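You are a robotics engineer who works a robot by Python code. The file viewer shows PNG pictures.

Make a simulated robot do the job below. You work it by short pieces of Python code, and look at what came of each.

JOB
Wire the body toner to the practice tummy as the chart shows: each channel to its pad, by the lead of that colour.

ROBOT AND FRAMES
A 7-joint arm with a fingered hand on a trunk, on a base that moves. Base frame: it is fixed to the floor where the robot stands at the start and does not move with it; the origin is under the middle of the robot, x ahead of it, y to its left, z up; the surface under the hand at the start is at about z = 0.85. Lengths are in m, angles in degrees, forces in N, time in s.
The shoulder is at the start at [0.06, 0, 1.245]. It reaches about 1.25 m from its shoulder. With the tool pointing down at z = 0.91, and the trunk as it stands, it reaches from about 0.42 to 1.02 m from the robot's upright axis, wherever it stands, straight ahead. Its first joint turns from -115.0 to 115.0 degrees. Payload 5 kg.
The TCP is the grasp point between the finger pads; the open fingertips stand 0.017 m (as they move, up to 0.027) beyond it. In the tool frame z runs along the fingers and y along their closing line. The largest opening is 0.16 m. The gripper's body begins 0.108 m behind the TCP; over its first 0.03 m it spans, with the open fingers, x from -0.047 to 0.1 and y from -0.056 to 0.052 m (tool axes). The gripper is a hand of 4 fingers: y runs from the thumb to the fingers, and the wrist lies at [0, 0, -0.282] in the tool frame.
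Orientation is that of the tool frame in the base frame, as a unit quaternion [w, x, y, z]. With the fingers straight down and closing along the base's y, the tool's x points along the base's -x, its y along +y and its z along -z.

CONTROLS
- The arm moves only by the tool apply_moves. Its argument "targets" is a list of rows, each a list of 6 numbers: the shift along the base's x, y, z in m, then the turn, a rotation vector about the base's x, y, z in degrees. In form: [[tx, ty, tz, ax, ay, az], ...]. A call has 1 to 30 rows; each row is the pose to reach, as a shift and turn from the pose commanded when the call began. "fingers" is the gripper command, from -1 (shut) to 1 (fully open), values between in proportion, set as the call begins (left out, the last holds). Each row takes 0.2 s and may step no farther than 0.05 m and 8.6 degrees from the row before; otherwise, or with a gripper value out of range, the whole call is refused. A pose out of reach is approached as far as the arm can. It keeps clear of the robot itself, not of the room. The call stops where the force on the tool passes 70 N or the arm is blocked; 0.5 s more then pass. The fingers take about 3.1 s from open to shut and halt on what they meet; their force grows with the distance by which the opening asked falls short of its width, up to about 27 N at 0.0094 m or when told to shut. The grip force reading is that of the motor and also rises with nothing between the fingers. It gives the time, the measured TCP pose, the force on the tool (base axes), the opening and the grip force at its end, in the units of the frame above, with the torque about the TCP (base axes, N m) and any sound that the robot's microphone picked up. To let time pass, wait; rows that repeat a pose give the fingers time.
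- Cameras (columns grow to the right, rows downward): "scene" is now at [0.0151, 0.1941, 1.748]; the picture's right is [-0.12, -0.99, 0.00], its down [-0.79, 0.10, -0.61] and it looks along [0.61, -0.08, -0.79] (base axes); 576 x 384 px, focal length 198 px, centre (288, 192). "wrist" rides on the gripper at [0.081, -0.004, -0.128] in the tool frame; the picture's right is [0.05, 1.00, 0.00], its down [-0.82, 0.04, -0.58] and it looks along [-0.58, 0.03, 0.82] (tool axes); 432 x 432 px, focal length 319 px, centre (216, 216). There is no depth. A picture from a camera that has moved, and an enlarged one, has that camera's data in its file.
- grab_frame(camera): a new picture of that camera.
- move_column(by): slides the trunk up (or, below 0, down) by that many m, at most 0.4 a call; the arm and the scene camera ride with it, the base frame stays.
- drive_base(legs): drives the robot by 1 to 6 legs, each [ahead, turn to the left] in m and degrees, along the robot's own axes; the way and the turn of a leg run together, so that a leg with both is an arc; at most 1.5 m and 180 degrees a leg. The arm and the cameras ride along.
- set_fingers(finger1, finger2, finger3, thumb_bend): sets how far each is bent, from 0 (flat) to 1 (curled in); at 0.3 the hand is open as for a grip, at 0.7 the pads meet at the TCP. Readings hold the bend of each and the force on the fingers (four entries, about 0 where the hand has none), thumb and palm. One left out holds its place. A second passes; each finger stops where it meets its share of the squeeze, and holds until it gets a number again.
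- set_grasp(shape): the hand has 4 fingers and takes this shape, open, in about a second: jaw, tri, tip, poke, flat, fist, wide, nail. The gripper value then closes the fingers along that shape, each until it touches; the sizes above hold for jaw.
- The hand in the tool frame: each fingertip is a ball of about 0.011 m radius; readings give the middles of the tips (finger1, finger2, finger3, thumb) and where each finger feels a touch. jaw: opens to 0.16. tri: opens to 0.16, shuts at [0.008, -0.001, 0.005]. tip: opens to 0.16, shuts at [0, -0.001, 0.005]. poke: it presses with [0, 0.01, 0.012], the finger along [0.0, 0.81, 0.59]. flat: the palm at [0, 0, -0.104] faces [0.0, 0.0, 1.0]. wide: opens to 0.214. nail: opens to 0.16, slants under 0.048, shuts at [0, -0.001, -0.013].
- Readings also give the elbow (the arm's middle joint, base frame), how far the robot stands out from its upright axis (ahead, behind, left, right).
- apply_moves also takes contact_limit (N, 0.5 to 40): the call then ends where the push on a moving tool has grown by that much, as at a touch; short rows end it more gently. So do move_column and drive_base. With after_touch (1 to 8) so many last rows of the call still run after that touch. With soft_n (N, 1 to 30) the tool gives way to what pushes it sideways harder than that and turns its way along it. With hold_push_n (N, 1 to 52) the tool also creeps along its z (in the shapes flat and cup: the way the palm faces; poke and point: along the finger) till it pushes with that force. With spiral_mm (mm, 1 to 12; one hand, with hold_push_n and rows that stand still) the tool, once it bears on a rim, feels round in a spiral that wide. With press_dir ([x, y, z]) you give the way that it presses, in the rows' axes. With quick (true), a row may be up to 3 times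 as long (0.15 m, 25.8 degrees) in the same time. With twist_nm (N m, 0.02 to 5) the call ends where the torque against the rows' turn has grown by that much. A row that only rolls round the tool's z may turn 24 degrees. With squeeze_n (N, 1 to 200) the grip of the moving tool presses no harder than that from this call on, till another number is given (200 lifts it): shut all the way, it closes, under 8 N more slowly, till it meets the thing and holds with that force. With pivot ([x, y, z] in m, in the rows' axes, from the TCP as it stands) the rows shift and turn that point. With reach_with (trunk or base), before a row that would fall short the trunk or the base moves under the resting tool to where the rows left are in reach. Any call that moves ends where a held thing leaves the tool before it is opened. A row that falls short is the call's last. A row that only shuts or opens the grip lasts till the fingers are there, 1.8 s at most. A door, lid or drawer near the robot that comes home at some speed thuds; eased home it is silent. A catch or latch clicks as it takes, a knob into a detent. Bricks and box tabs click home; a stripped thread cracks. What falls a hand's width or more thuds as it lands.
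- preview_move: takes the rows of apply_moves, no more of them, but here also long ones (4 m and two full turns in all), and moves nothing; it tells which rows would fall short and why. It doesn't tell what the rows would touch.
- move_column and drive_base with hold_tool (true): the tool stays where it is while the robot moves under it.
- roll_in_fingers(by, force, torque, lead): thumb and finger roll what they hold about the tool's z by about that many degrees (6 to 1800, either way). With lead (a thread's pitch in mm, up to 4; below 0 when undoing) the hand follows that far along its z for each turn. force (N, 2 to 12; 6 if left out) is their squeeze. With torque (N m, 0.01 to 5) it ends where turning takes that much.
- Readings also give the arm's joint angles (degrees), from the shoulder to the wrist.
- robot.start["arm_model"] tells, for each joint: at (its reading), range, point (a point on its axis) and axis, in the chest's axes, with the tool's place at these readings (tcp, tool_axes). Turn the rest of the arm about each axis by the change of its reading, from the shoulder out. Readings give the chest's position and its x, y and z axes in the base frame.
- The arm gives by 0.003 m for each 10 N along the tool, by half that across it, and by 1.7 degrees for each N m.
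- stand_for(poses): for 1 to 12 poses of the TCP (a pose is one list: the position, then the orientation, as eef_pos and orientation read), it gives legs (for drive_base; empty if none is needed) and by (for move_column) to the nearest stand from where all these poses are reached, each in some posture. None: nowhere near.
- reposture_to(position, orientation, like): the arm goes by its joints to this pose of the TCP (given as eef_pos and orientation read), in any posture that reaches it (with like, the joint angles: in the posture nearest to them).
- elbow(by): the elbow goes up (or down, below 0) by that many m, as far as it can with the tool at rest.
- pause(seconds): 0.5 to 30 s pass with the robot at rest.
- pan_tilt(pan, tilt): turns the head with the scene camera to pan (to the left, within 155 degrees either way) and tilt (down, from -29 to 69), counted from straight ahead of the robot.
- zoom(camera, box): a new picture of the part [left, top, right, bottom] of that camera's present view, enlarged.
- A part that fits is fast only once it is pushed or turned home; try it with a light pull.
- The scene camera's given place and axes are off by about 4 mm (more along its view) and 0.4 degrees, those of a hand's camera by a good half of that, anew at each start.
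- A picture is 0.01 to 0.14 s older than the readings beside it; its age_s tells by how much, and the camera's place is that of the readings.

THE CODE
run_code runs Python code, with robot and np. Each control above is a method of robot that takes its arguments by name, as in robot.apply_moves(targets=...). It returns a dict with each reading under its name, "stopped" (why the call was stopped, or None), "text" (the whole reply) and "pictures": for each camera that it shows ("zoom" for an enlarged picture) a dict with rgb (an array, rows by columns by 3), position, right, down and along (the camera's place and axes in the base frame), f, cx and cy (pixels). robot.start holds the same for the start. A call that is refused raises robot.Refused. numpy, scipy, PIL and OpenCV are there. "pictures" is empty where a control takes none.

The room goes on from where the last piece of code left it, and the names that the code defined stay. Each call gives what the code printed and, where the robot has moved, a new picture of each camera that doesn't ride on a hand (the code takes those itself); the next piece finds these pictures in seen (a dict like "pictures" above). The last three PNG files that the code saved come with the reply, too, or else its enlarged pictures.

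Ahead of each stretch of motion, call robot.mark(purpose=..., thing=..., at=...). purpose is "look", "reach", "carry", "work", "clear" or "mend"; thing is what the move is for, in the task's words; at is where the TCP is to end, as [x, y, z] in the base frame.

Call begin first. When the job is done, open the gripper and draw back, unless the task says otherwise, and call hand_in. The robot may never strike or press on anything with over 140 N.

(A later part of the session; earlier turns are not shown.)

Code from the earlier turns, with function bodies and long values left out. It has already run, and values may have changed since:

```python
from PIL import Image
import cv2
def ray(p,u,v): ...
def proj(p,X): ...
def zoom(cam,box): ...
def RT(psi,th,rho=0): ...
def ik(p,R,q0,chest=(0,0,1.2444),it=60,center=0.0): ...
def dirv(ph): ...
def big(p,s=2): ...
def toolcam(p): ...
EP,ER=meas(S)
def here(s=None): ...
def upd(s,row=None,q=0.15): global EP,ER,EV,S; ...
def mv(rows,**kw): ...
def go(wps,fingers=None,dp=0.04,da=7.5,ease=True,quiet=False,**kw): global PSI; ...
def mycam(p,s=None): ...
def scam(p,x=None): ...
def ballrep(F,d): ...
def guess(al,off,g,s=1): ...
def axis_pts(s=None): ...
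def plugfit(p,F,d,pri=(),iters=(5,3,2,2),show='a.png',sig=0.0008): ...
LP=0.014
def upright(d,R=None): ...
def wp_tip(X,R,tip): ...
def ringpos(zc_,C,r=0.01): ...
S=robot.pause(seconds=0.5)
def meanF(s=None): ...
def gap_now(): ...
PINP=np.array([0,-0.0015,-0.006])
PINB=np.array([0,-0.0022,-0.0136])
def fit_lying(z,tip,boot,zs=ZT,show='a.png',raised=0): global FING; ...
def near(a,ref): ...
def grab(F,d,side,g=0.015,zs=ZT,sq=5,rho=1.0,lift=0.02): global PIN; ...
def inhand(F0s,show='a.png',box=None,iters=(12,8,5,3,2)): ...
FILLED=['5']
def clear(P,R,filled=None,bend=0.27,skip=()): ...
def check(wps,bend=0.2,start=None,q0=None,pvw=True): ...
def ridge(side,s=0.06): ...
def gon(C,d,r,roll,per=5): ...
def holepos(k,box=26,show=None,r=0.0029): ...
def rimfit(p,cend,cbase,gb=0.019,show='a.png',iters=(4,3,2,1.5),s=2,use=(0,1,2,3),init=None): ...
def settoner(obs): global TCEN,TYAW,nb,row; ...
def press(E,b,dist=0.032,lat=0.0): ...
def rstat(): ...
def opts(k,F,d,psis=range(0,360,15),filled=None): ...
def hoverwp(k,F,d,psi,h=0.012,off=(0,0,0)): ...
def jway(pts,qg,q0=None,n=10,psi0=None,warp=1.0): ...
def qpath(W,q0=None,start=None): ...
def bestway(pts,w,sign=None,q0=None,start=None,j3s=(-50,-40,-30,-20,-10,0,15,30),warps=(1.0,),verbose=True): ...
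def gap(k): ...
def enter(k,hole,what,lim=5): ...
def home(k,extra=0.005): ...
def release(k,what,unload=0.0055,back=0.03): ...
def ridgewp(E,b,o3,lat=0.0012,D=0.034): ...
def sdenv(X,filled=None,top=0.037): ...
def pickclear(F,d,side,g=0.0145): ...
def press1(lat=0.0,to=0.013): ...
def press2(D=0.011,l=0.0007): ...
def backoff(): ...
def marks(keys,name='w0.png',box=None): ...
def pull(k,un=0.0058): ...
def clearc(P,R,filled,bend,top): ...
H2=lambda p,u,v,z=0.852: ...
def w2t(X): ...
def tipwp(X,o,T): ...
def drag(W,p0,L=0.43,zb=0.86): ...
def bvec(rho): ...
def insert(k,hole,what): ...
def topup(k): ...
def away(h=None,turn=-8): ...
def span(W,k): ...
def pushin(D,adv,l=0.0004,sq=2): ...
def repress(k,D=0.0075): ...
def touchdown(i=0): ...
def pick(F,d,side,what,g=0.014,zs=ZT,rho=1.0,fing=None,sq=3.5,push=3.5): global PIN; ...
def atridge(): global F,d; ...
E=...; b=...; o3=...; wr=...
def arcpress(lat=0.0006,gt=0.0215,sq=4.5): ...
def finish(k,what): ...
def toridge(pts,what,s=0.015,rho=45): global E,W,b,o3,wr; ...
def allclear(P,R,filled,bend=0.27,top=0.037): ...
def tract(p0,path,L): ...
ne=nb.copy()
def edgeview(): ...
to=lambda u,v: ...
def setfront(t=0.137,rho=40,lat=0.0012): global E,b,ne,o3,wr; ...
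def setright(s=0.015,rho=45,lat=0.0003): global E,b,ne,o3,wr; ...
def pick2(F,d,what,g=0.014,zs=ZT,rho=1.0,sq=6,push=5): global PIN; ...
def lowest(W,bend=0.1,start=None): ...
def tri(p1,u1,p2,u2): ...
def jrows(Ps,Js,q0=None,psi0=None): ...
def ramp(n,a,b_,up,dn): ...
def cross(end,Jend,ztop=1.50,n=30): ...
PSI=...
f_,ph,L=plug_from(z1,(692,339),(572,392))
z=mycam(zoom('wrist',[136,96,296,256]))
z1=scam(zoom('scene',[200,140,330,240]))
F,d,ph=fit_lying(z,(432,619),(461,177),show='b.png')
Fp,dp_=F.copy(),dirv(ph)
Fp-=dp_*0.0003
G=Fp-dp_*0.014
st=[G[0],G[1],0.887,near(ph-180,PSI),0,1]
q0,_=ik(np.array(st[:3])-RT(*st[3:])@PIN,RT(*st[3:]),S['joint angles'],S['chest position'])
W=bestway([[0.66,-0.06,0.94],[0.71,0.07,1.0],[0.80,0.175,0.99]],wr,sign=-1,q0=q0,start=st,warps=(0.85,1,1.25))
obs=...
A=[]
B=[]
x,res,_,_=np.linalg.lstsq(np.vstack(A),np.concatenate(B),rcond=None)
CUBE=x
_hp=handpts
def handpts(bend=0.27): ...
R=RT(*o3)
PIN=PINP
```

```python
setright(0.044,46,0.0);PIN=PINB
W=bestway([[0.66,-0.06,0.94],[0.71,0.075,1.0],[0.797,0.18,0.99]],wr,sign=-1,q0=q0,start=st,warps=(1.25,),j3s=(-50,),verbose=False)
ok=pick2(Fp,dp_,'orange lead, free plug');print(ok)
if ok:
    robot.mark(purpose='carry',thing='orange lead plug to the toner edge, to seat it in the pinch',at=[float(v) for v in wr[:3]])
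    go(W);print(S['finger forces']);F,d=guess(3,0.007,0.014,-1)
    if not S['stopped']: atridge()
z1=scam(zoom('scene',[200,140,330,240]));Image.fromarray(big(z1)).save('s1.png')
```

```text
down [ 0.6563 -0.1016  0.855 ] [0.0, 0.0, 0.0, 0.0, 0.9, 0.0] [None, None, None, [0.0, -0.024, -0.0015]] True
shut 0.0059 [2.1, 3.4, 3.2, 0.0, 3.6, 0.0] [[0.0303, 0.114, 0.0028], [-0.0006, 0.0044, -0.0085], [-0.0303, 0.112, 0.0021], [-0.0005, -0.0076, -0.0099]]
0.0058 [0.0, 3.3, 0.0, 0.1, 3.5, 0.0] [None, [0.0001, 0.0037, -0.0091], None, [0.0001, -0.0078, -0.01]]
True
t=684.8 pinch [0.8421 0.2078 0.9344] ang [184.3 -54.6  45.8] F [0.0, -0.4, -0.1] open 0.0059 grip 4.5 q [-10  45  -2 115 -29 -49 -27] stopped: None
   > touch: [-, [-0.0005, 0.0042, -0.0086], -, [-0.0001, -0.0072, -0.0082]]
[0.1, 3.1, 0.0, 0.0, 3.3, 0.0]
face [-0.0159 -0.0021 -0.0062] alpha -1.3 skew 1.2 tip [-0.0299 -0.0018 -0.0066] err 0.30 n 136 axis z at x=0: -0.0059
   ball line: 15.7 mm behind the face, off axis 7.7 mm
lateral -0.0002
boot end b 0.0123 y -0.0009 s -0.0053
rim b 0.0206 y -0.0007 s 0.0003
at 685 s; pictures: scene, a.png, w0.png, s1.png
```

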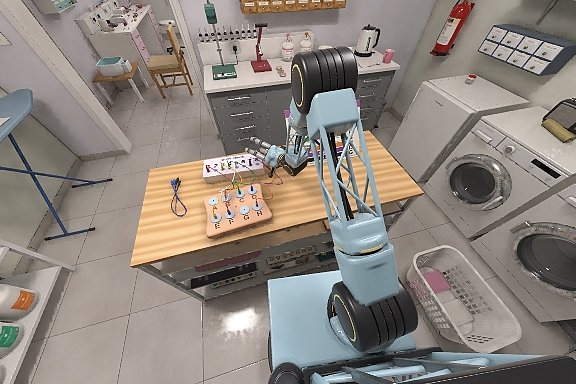

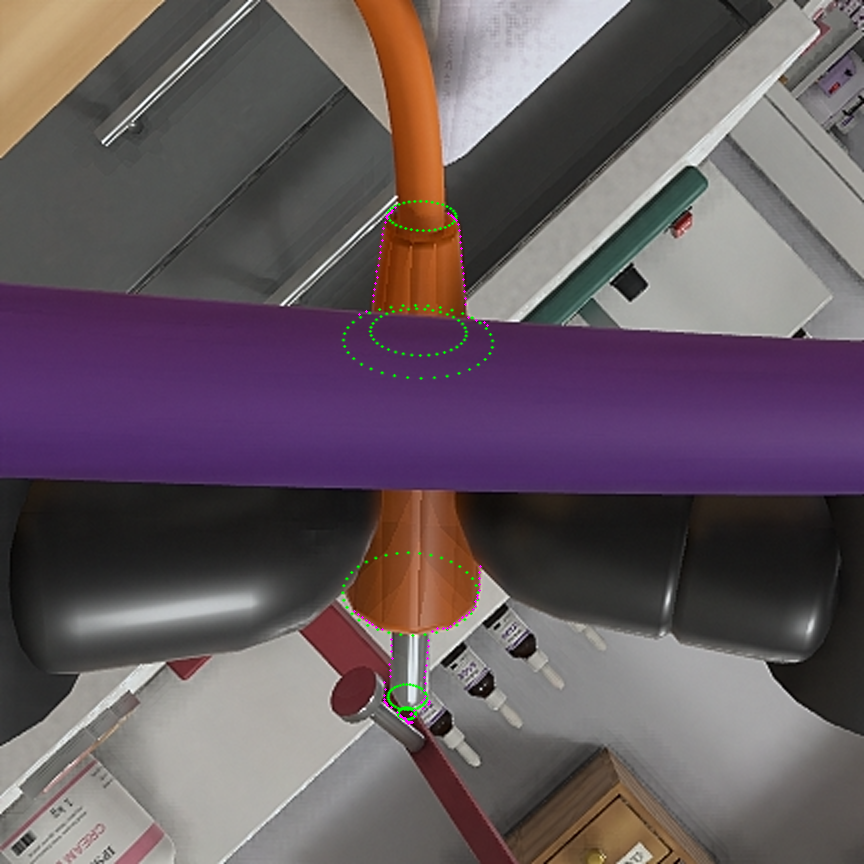

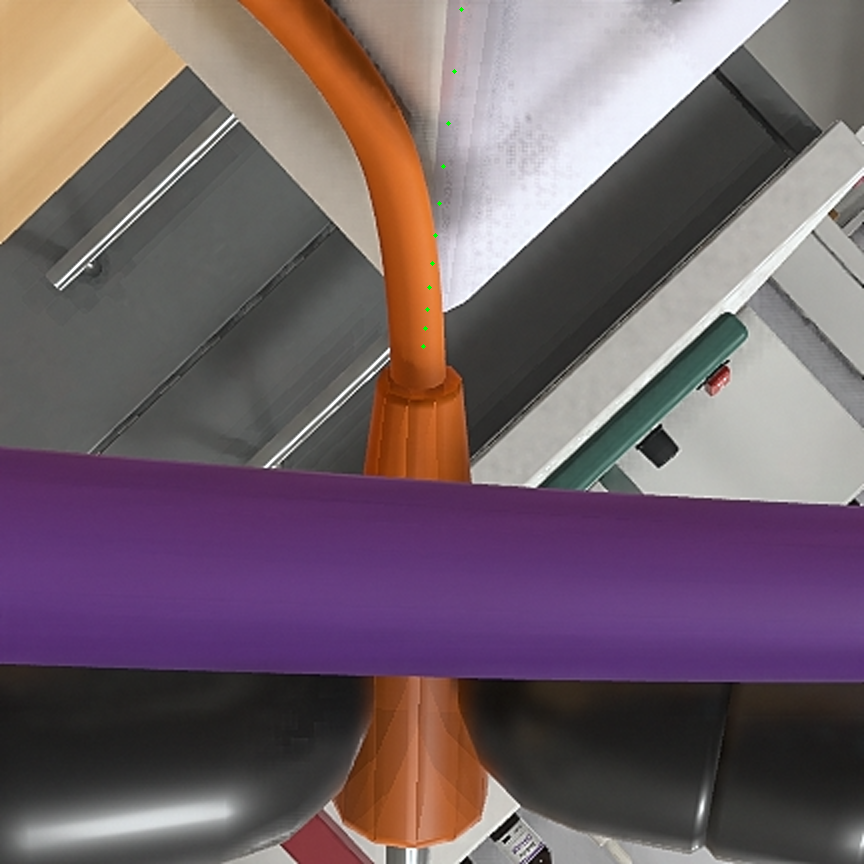

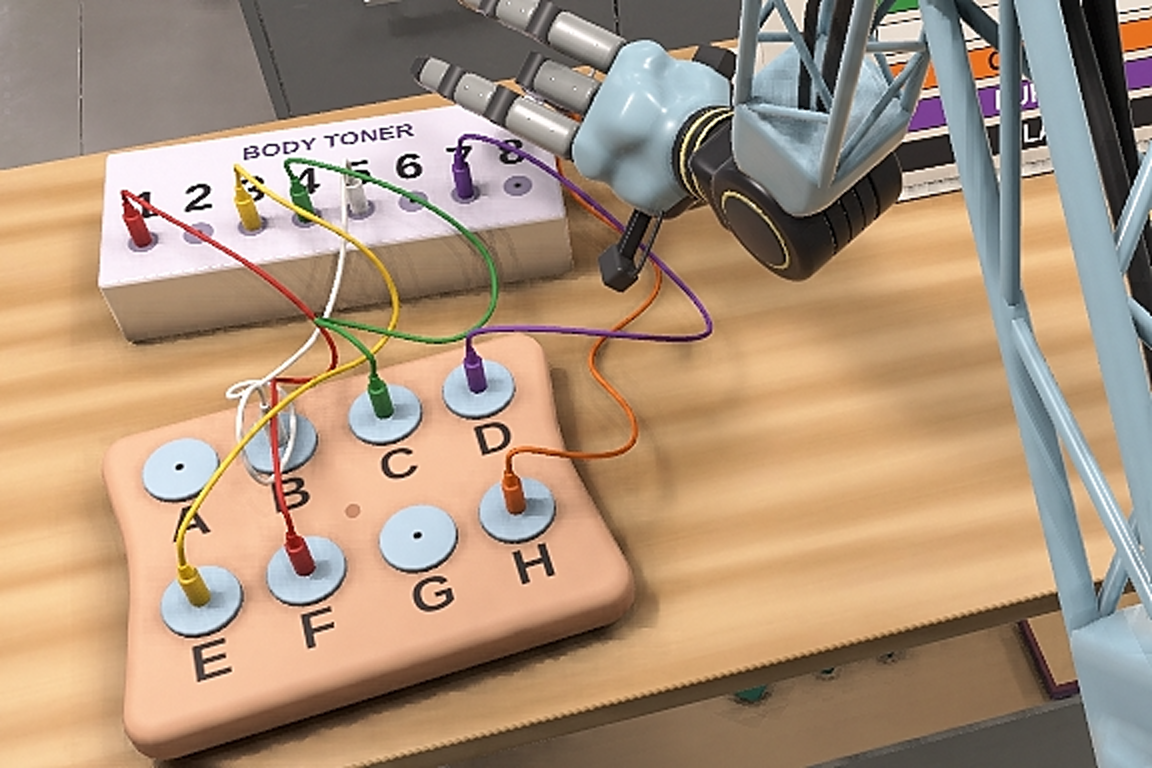

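```python
F,d=guess(0.5,0.0068,0.0148,-1);F[1]=-0.0022
robot.mark(purpose='work',thing='seat the orange plug in the pinch against the toner edge',at=[float(v) for v in E+b*0.008])
arcpress(lat=-0.0001)
edgeview()
```

```text
angle 54 g without slip 18.9 descend 10.7..23.1 advance 10.5 side 0.1
force b 6.5 y -3.3 lateral -0.0025 from E 0.0119 [None, [0.0011, 0.0032, -0.0064], None, [0.0043, -0.0083, -0.0114]] 0.0053 [0.1, 4.4, 0.1, 0.0, 9.0, 0.0]
lateral -0.0025
at 688 s; pictures: scene, w0.png
```

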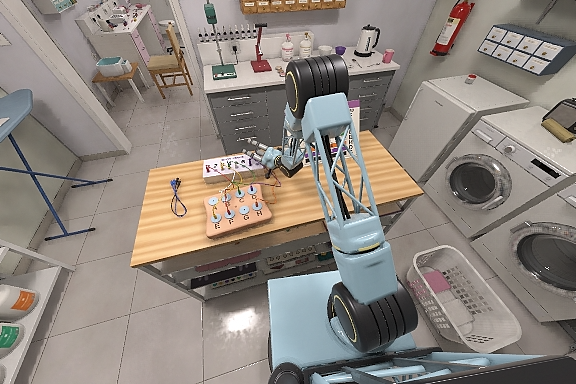

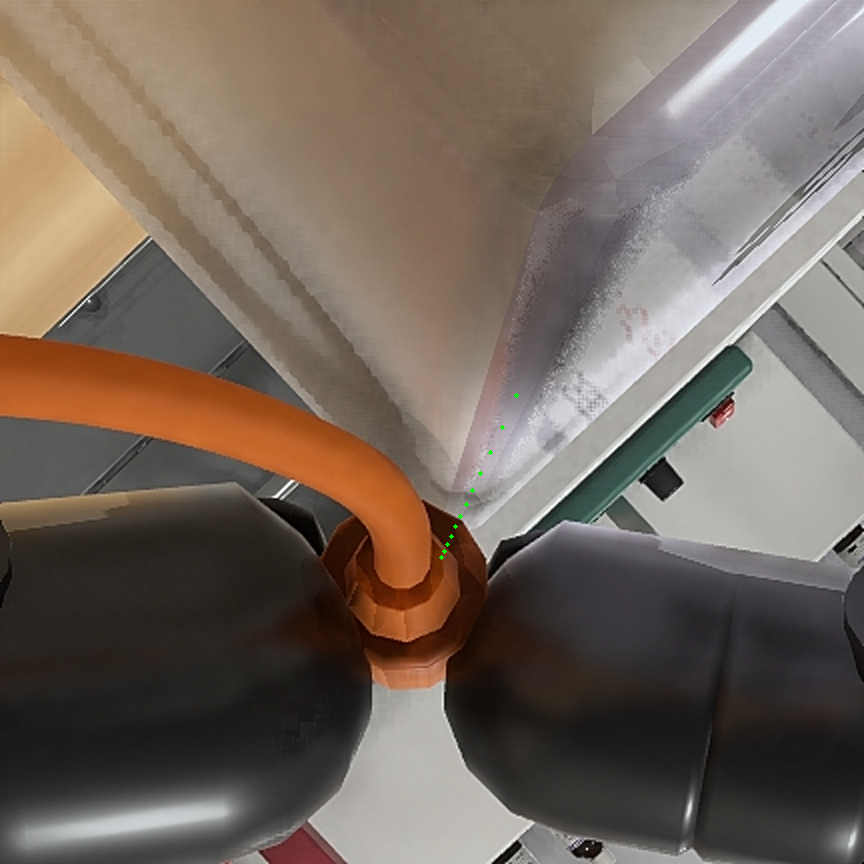

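```python
y=ER[:,1]
mv([list(-b*t+y*l+ne*a) for t,l,a in ((-0.0012,0.001,0),(-0.0018,0.0024,0),(-0.0012,0.0028,0),(0.0003,0.0028,0.0001),(0.0018,0.0028,0.0002),(0.003,0.0028,0.0003),(0.0042,0.0028,0.0004),(0.0052,0.0028,0.0005),(0.006,0.0028,0.0005),(0.006,0.0028,0.0005),(0.006,0.0028,0.0005),(0.006,0.0028,0.0005))],fingers=-1,squeeze_n=2.5);upd(S);rstat()
zz=zoom('wrist',[176,166,256,246]);Image.fromarray(big(zz)).save('b.png')
```

```text
force b 13.4 y -7.4 lateral -0.0013 from E 0.0091 [None, [0.0062, 0.0021, -0.0039], None, [0.0033, -0.011, -0.0118]] 0.0061 [0.1, 6.8, 0.1, 0.1, 12.4, 0.1]
at 691 s; pictures: scene, b.png
```

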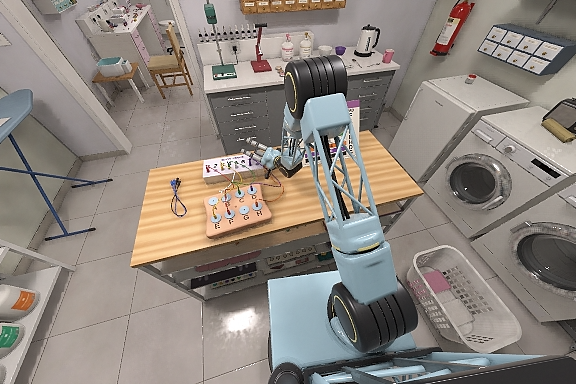

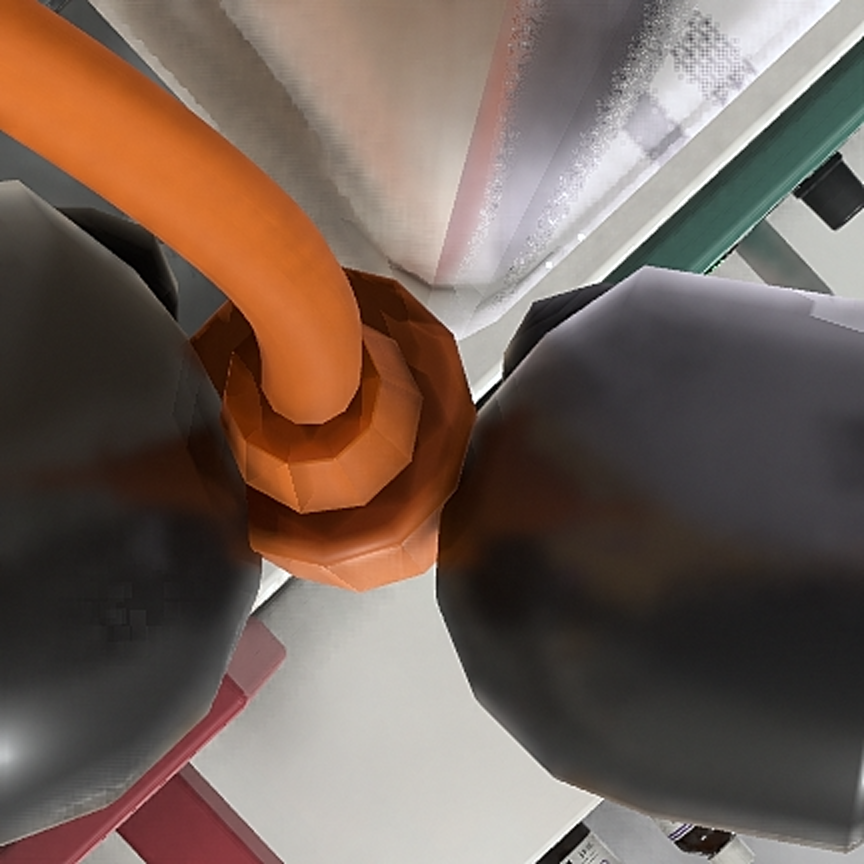

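```python
y=ER[:,1]
mv([list(-b*t+y*l) for t,l in ((-0.003,0),(-0.006,0.0005),(-0.0075,0.0009))],fingers=-1,squeeze_n=4);upd(S);rstat()
zz=mycam(zoom('wrist',[176,166,256,246]));im=big(zz)
for t in (-0.03,-0.02,-0.01,0,0.01,0.02,0.03):
    u=proj(zz,E+ne*(0.01+t))*2; cv2.circle(im,(int(u[0]),int(u[1])),3 if t else 6,(0,255,0),-1)
Image.fromarray(im).save('b.png')
```

```text
force b 4.0 y -8.0 lateral 0.0003 from E 0.0120 [None, [0.0016, 0.0014, -0.0066], None, [0.0045, -0.0117, -0.0117]] 0.005 [0.1, 1.6, 0.0, 0.1, 10.6, 0.1]
at 692 s; pictures: scene, b.png
```

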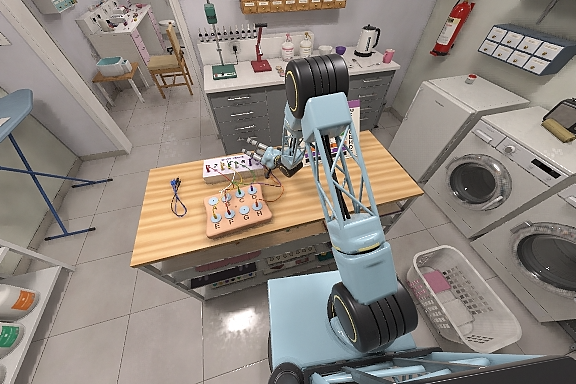

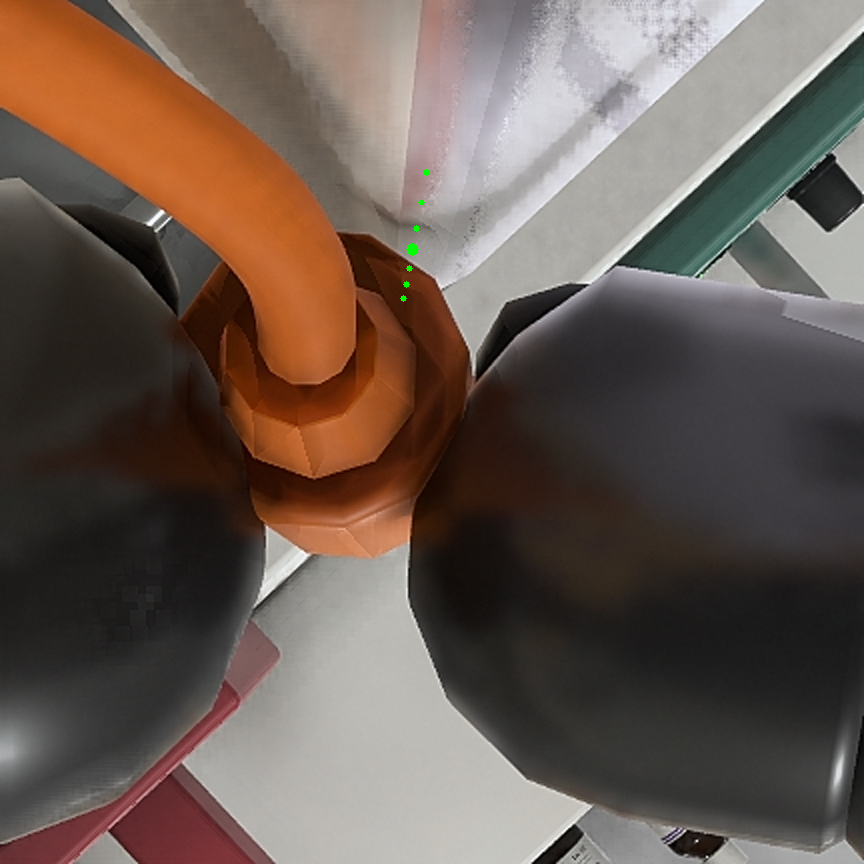

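```python
y=ER[:,1]
mv([list(-b*t+y*l) for t,l in ((0.0003,-0.0025),(0,-0.0045),(-0.0015,-0.0046),(-0.0035,-0.004),(-0.005,-0.002),(-0.005,-0.0005))],fingers=-1,squeeze_n=4.5);upd(S);rstat()
def crestview(s0=0.01):
    zz=mycam(zoom('wrist',[176,166,256,246]));im=big(zz)
    for t in (-0.03,-0.02,-0.01,0,0.01,0.02,0.03):
        u=proj(zz,E+ne*(s0+t))*2; cv2.circle(im,(int(u[0]),int(u[1])),3 if t else 6,(0,255,0),-1)
    for t in (0.01,0.02):
        u=proj(zz,here()[:3]-b*t)*2;cv2.drawMarker(im,(int(u[0]),int(u[1])),(255,0,0),0,12)
    Image.fromarray(im).save('b.png');return zz
zz=crestview()
```

```text
force b 0.6 y -0.2 lateral 0.0023 from E 0.0157 [None, [0.0029, 0.0037, -0.0095], None, [0.0046, -0.0074, -0.0103]] 0.0031 [0.1, 2.9, 0.1, 0.1, 3.0, 0.0]
at 694 s; pictures: scene, b.png
```

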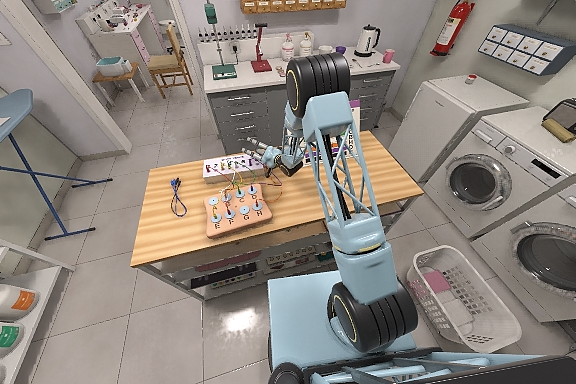

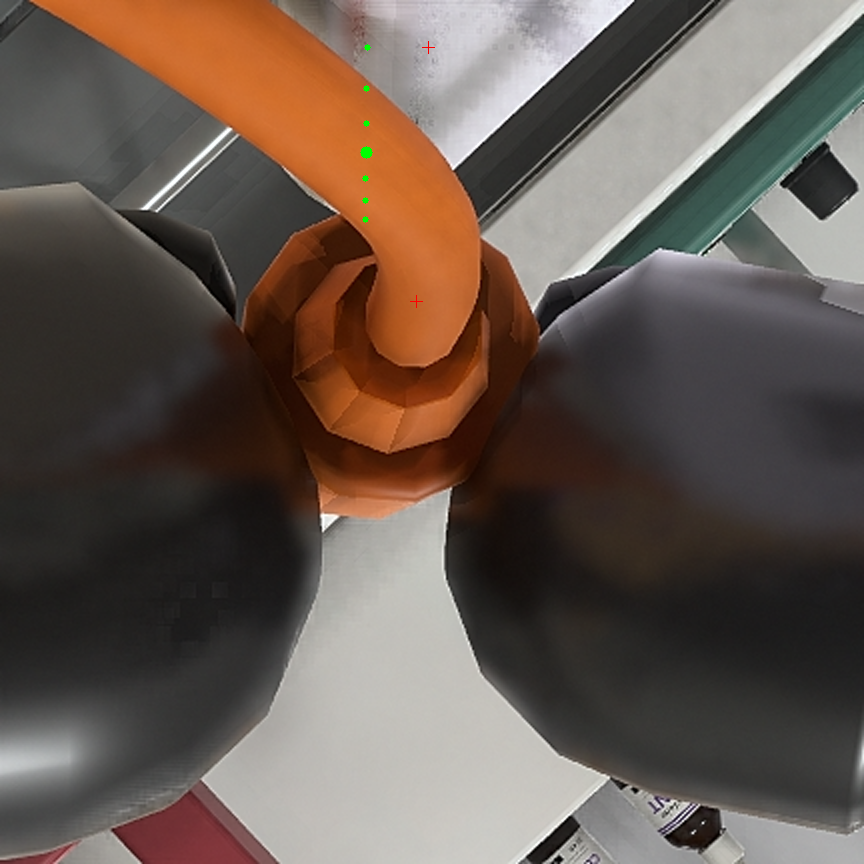

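```python
y=ER[:,1]
mv([list(-b*t+y*l+ne*a) for t,l,a in ((0.0016,0,0),(0.003,-0.0001,0.0002),(0.0044,-0.0002,0.0004),(0.0058,-0.0003,0.0006),(0.007,-0.0004,0.0007),(0.007,-0.0004,0.0007))],fingers=-1,squeeze_n=2.5);upd(S);rstat()
zz=crestview()
```

```text
force b 9.4 y 0.7 lateral 0.0023 from E 0.0127 [None, [0.0027, 0.0039, -0.0093], None, [0.0026, -0.0085, -0.0096]] 0.0044 [0.0, 6.6, 0.0, 0.0, 6.1, 0.1]
at 696 s; pictures: scene, b.png
```

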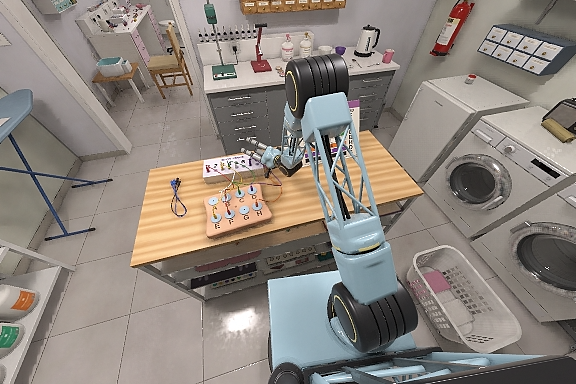

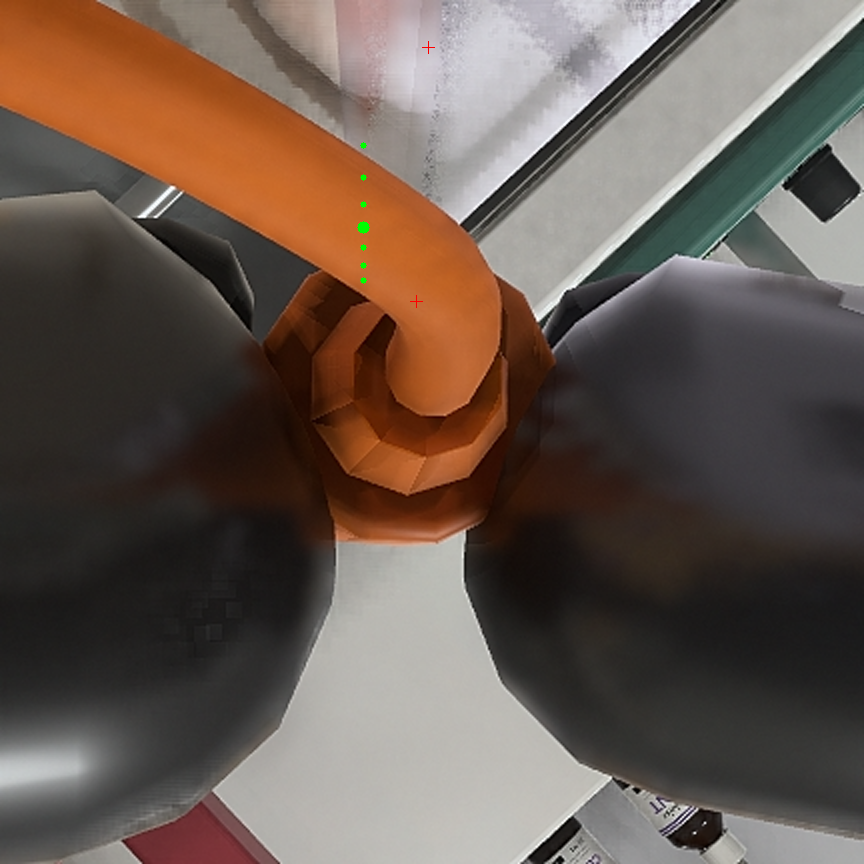

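```python
for gb in (0.021,0.027):
    F2,d2=rimfit(toolcam(zz),(432,383),(410,393),gb=gb,iters=(3,2,1.5,1.5))
print(S['fingertips'])
```

```text
score 49 radii [0.0027 0.0039 0.006  0.006 ]
face [-0.0083 -0.0035  0.0088] alpha 54.5 skew -2.6 tip [-0.0164 -0.0041  0.0202] err 0.00 n 0 axis z at x=0: -0.0028
   ball line: 23.2 mm behind the face, off axis 6.3 mm
   world dir [ 0.9988  0.0376 -0.0305]
score 50 radii [0.0028 0.004  0.006  0.006 ]
face [-0.0093 -0.0035  0.0102] alpha 54.4 skew -2.7 tip [-0.0174 -0.0042  0.0216] err 0.00 n 0 axis z at x=0: -0.0027
   ball line: 24.9 mm behind the face, off axis 6.4 mm
   world dir [ 0.9989  0.0355 -0.0304]
[[0.0302, 0.1117, -0.0055], [-0.0003, 0.0112, -0.0121], [-0.0305, 0.112, -0.0052], [-0.0009, -0.0174, -0.014]]
at 696 s; pictures: a.png
```

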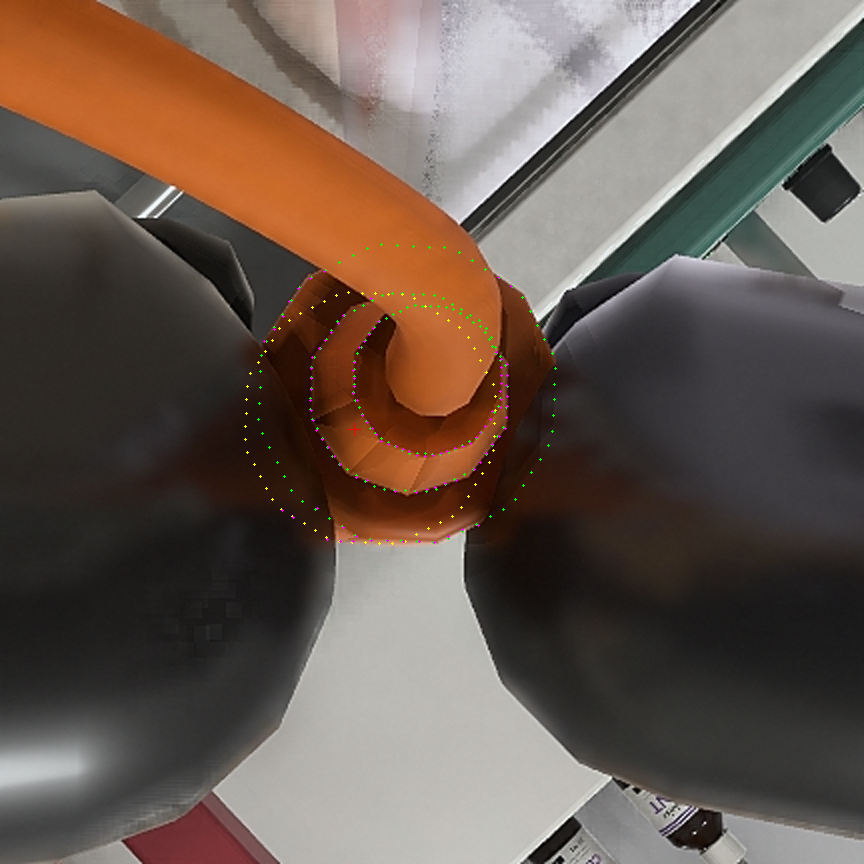

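```python
pushin(0.0052,0.003,l=-0.0004,sq=1.8)
zz=crestview()
```

```text
force b 11.6 y 2.4 lateral 0.0024 from E 0.0079 [None, [0.0013, 0.0053, -0.0108], None, [0.0052, -0.0076, -0.0057]] 0.0069 [0.0, 8.1, 0.1, 0.1, 8.1, 0.1]
at 698 s; pictures: scene, b.png
```

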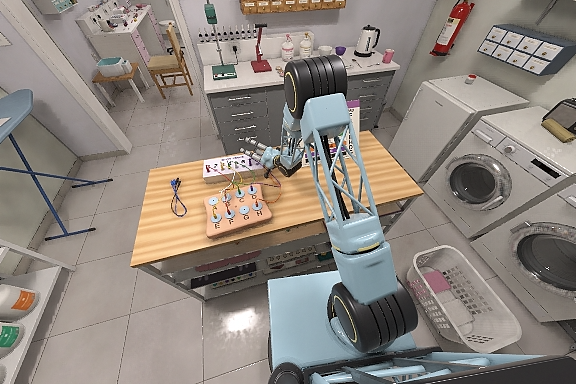

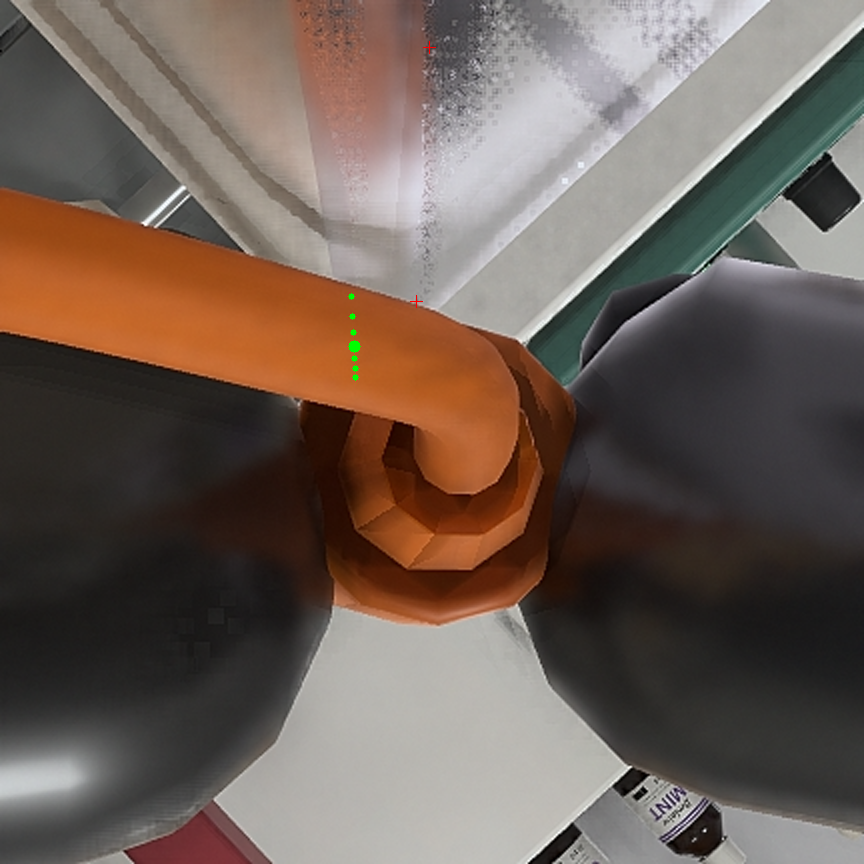

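```python
backoff()
zz=zoom('wrist',[176,166,256,246]);Image.fromarray(big(zz)).save('b.png')
z1=scam(zoom('scene',[200,140,330,240]));Image.fromarray(big(z1)).save('s1.png')
```

```text
force b 0.4 y 0.7 lateral 0.0014 from E 0.0259 [None, [0.0009, 0.0042, -0.0112], None, [0.0023, -0.0072, -0.0114]] 0.0039 [0.0, 10.8, 0.0, 0.1, 10.6, 0.1]
at 700 s; pictures: scene, b.png, s1.png
```

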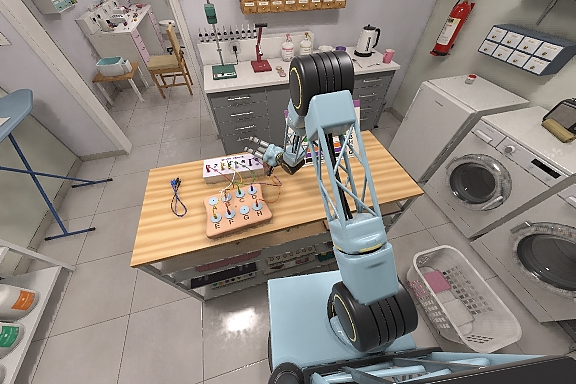

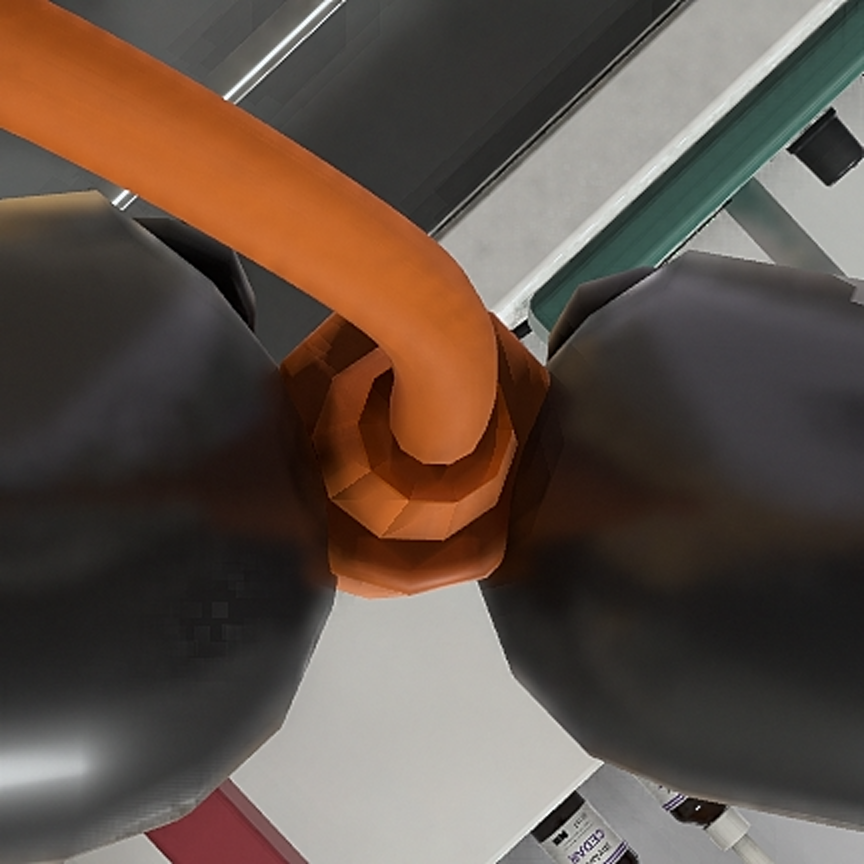

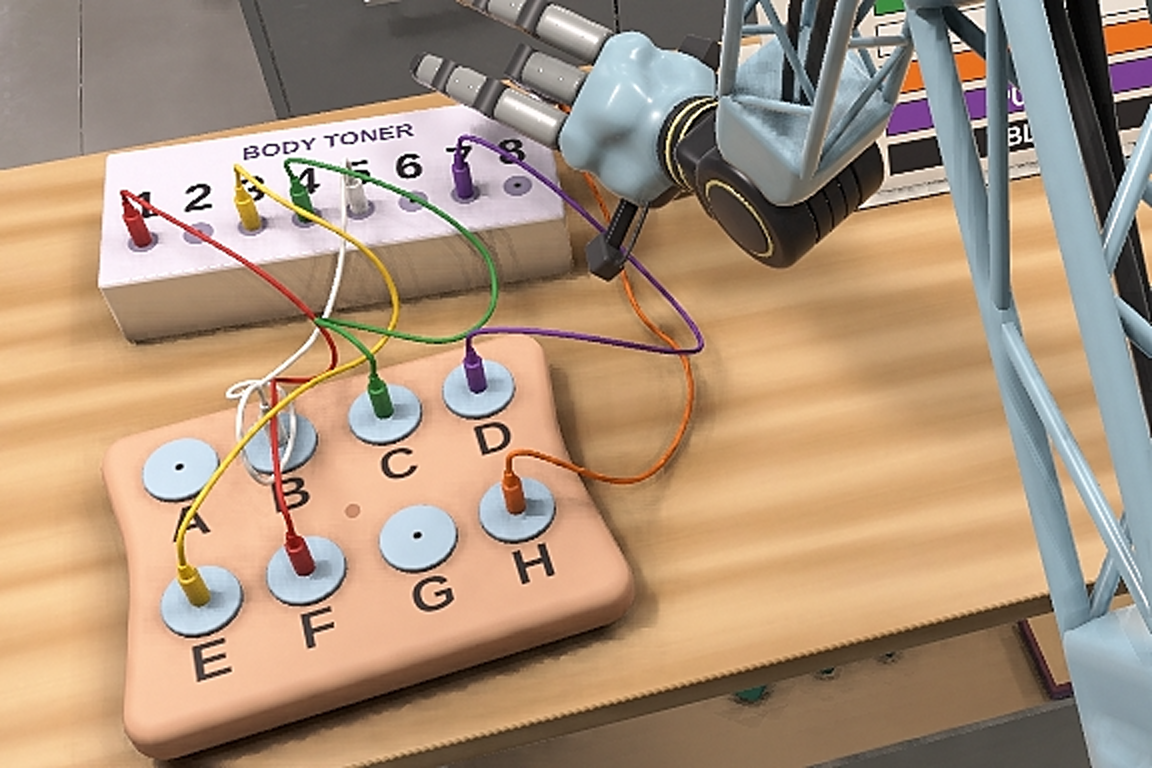

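```python
y=ER[:,1]
robot.mark(purpose='mend',thing='seat the orange plug deeper in the pinch',at=[float(v) for v in E+b*0.007])
mv([list(-b*t+y*l) for t,l in ((0.006,-0.0006),(0.0115,-0.0012),(0.0135,-0.0013))]);upd(S);rstat()
zz=crestview(0.013)
```

```text
force b 0.3 y 0.2 lateral 0.0012 from E 0.0119 [None, [0.0012, 0.0042, -0.0111], None, [0.0018, -0.0074, -0.012]] 0.0039 [0.1, 10.8, 0.1, 0.1, 10.8, 0.1]
at 701 s; pictures: scene, b.png
```

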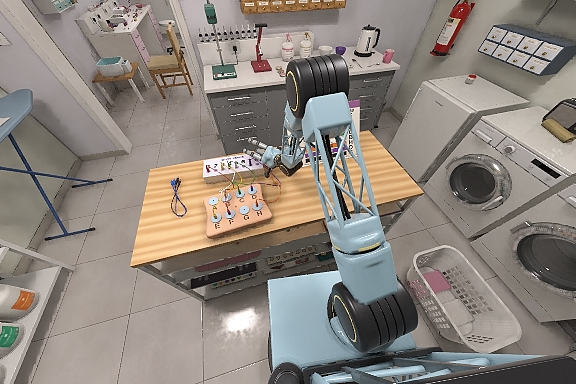

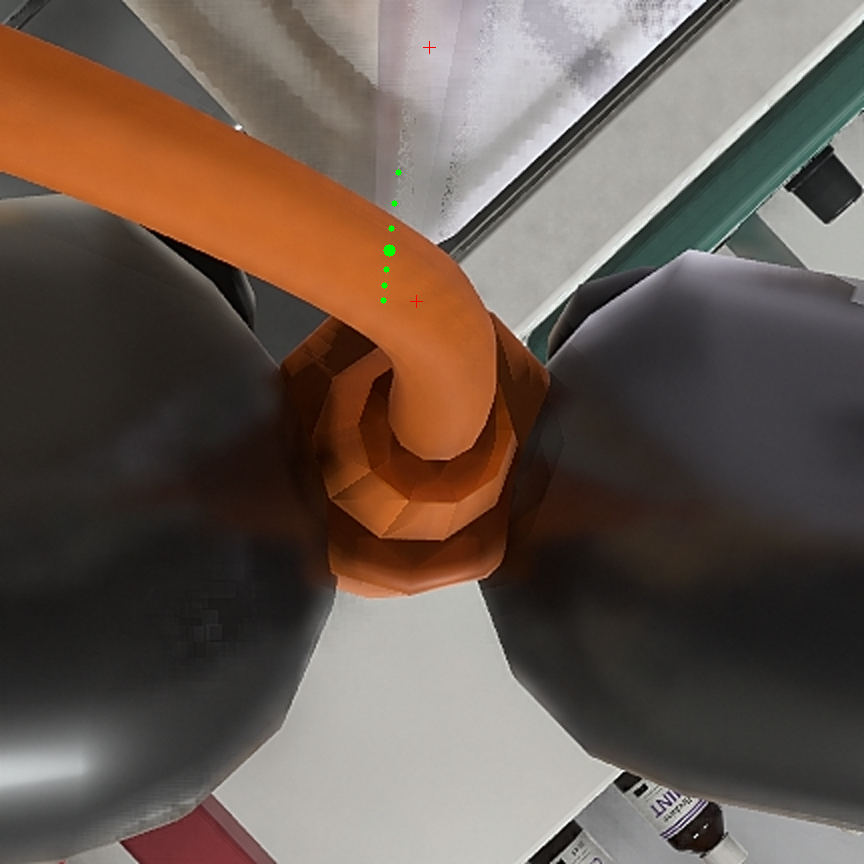

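```python
y=ER[:,1]
mv([list(-b*t+y*l+ne*a) for t,l,a in ((0.0012,0,0),(0.0022,0,0),(0.0033,-0.0001,0.0005),(0.0044,-0.0002,0.0011),(0.0055,-0.0003,0.0017),(0.0065,-0.0004,0.0023),(0.0074,-0.0005,0.0028),(0.008,-0.0006,0.003),(0.008,-0.0006,0.003),(0.008,-0.0006,0.003),(0.008,-0.0006,0.003))],fingers=-1,squeeze_n=2);upd(S);rstat()
zz=crestview(0.016)
```

```text
force b 8.8 y 1.3 lateral 0.0001 from E 0.0087 [None, [0.0012, 0.0049, -0.011], None, [0.0011, -0.0067, -0.0126]] 0.0063 [0.0, 7.1, 0.0, 0.0, 6.1, 0.0]
at 703 s; pictures: scene, b.png
```

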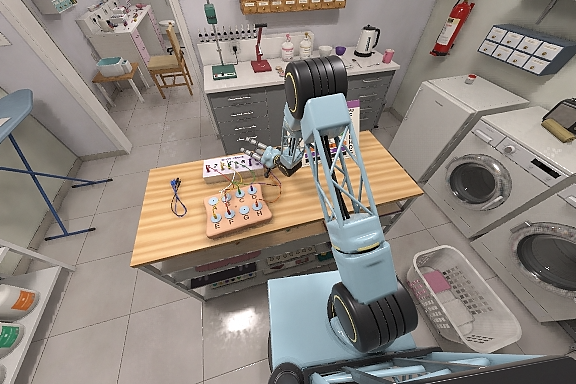

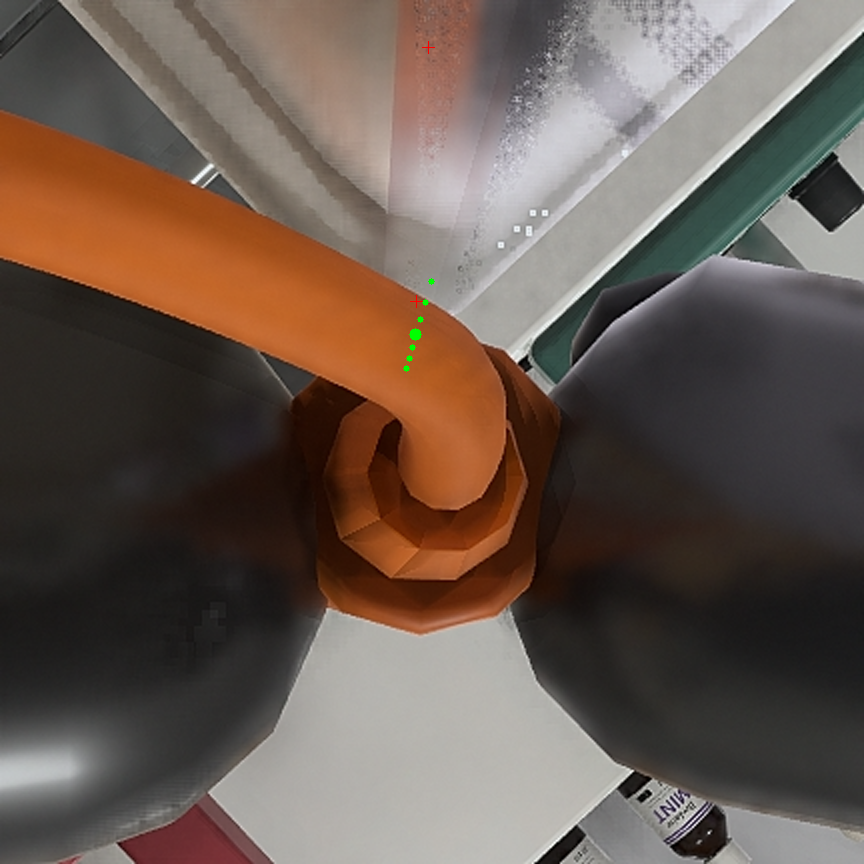

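```python
y=ER[:,1]
mv([list(-b*0.003*f+ne*0.002*f) for f in (0.3,0.6,0.85,1,1,1,1)],fingers=-1,squeeze_n=1.8);upd(S);rstat()
zz=crestview(0.018)
```

```text
force b 8.1 y -0.1 lateral -0.0013 from E 0.0057 [None, [0.0027, 0.0053, -0.0081], None, [0.0021, -0.008, -0.0091]] 0.0066 [0.0, 7.1, 0.0, 0.1, 7.4, 0.0]
at 705 s; pictures: scene, b.png
```

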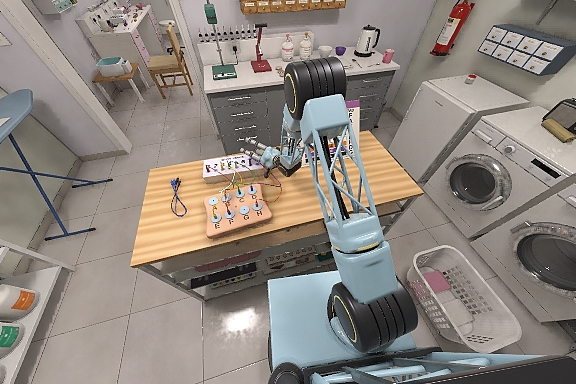

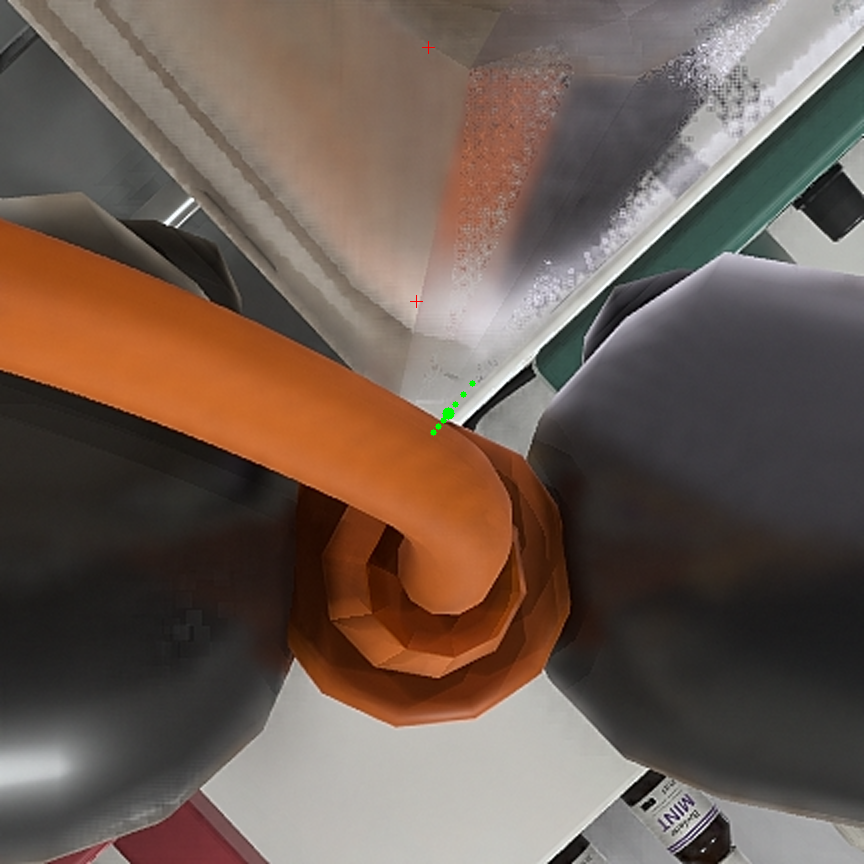

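```python
backoff()
zz=zoom('wrist',[176,166,256,246]);Image.fromarray(big(zz)).save('b.png')
z1=scam(zoom('scene',[200,140,330,240]));Image.fromarray(big(z1)).save('s1.png')
```

```text
force b -0.2 y -0.8 lateral -0.0011 from E 0.0261 [None, [0.0005, 0.0043, -0.012], None, [-0.0003, -0.0068, -0.0131]] 0.0051 [0.0, 19.0, 0.1, 0.0, 19.1, 0.1]
at 706 s; pictures: scene, b.png, s1.png
```

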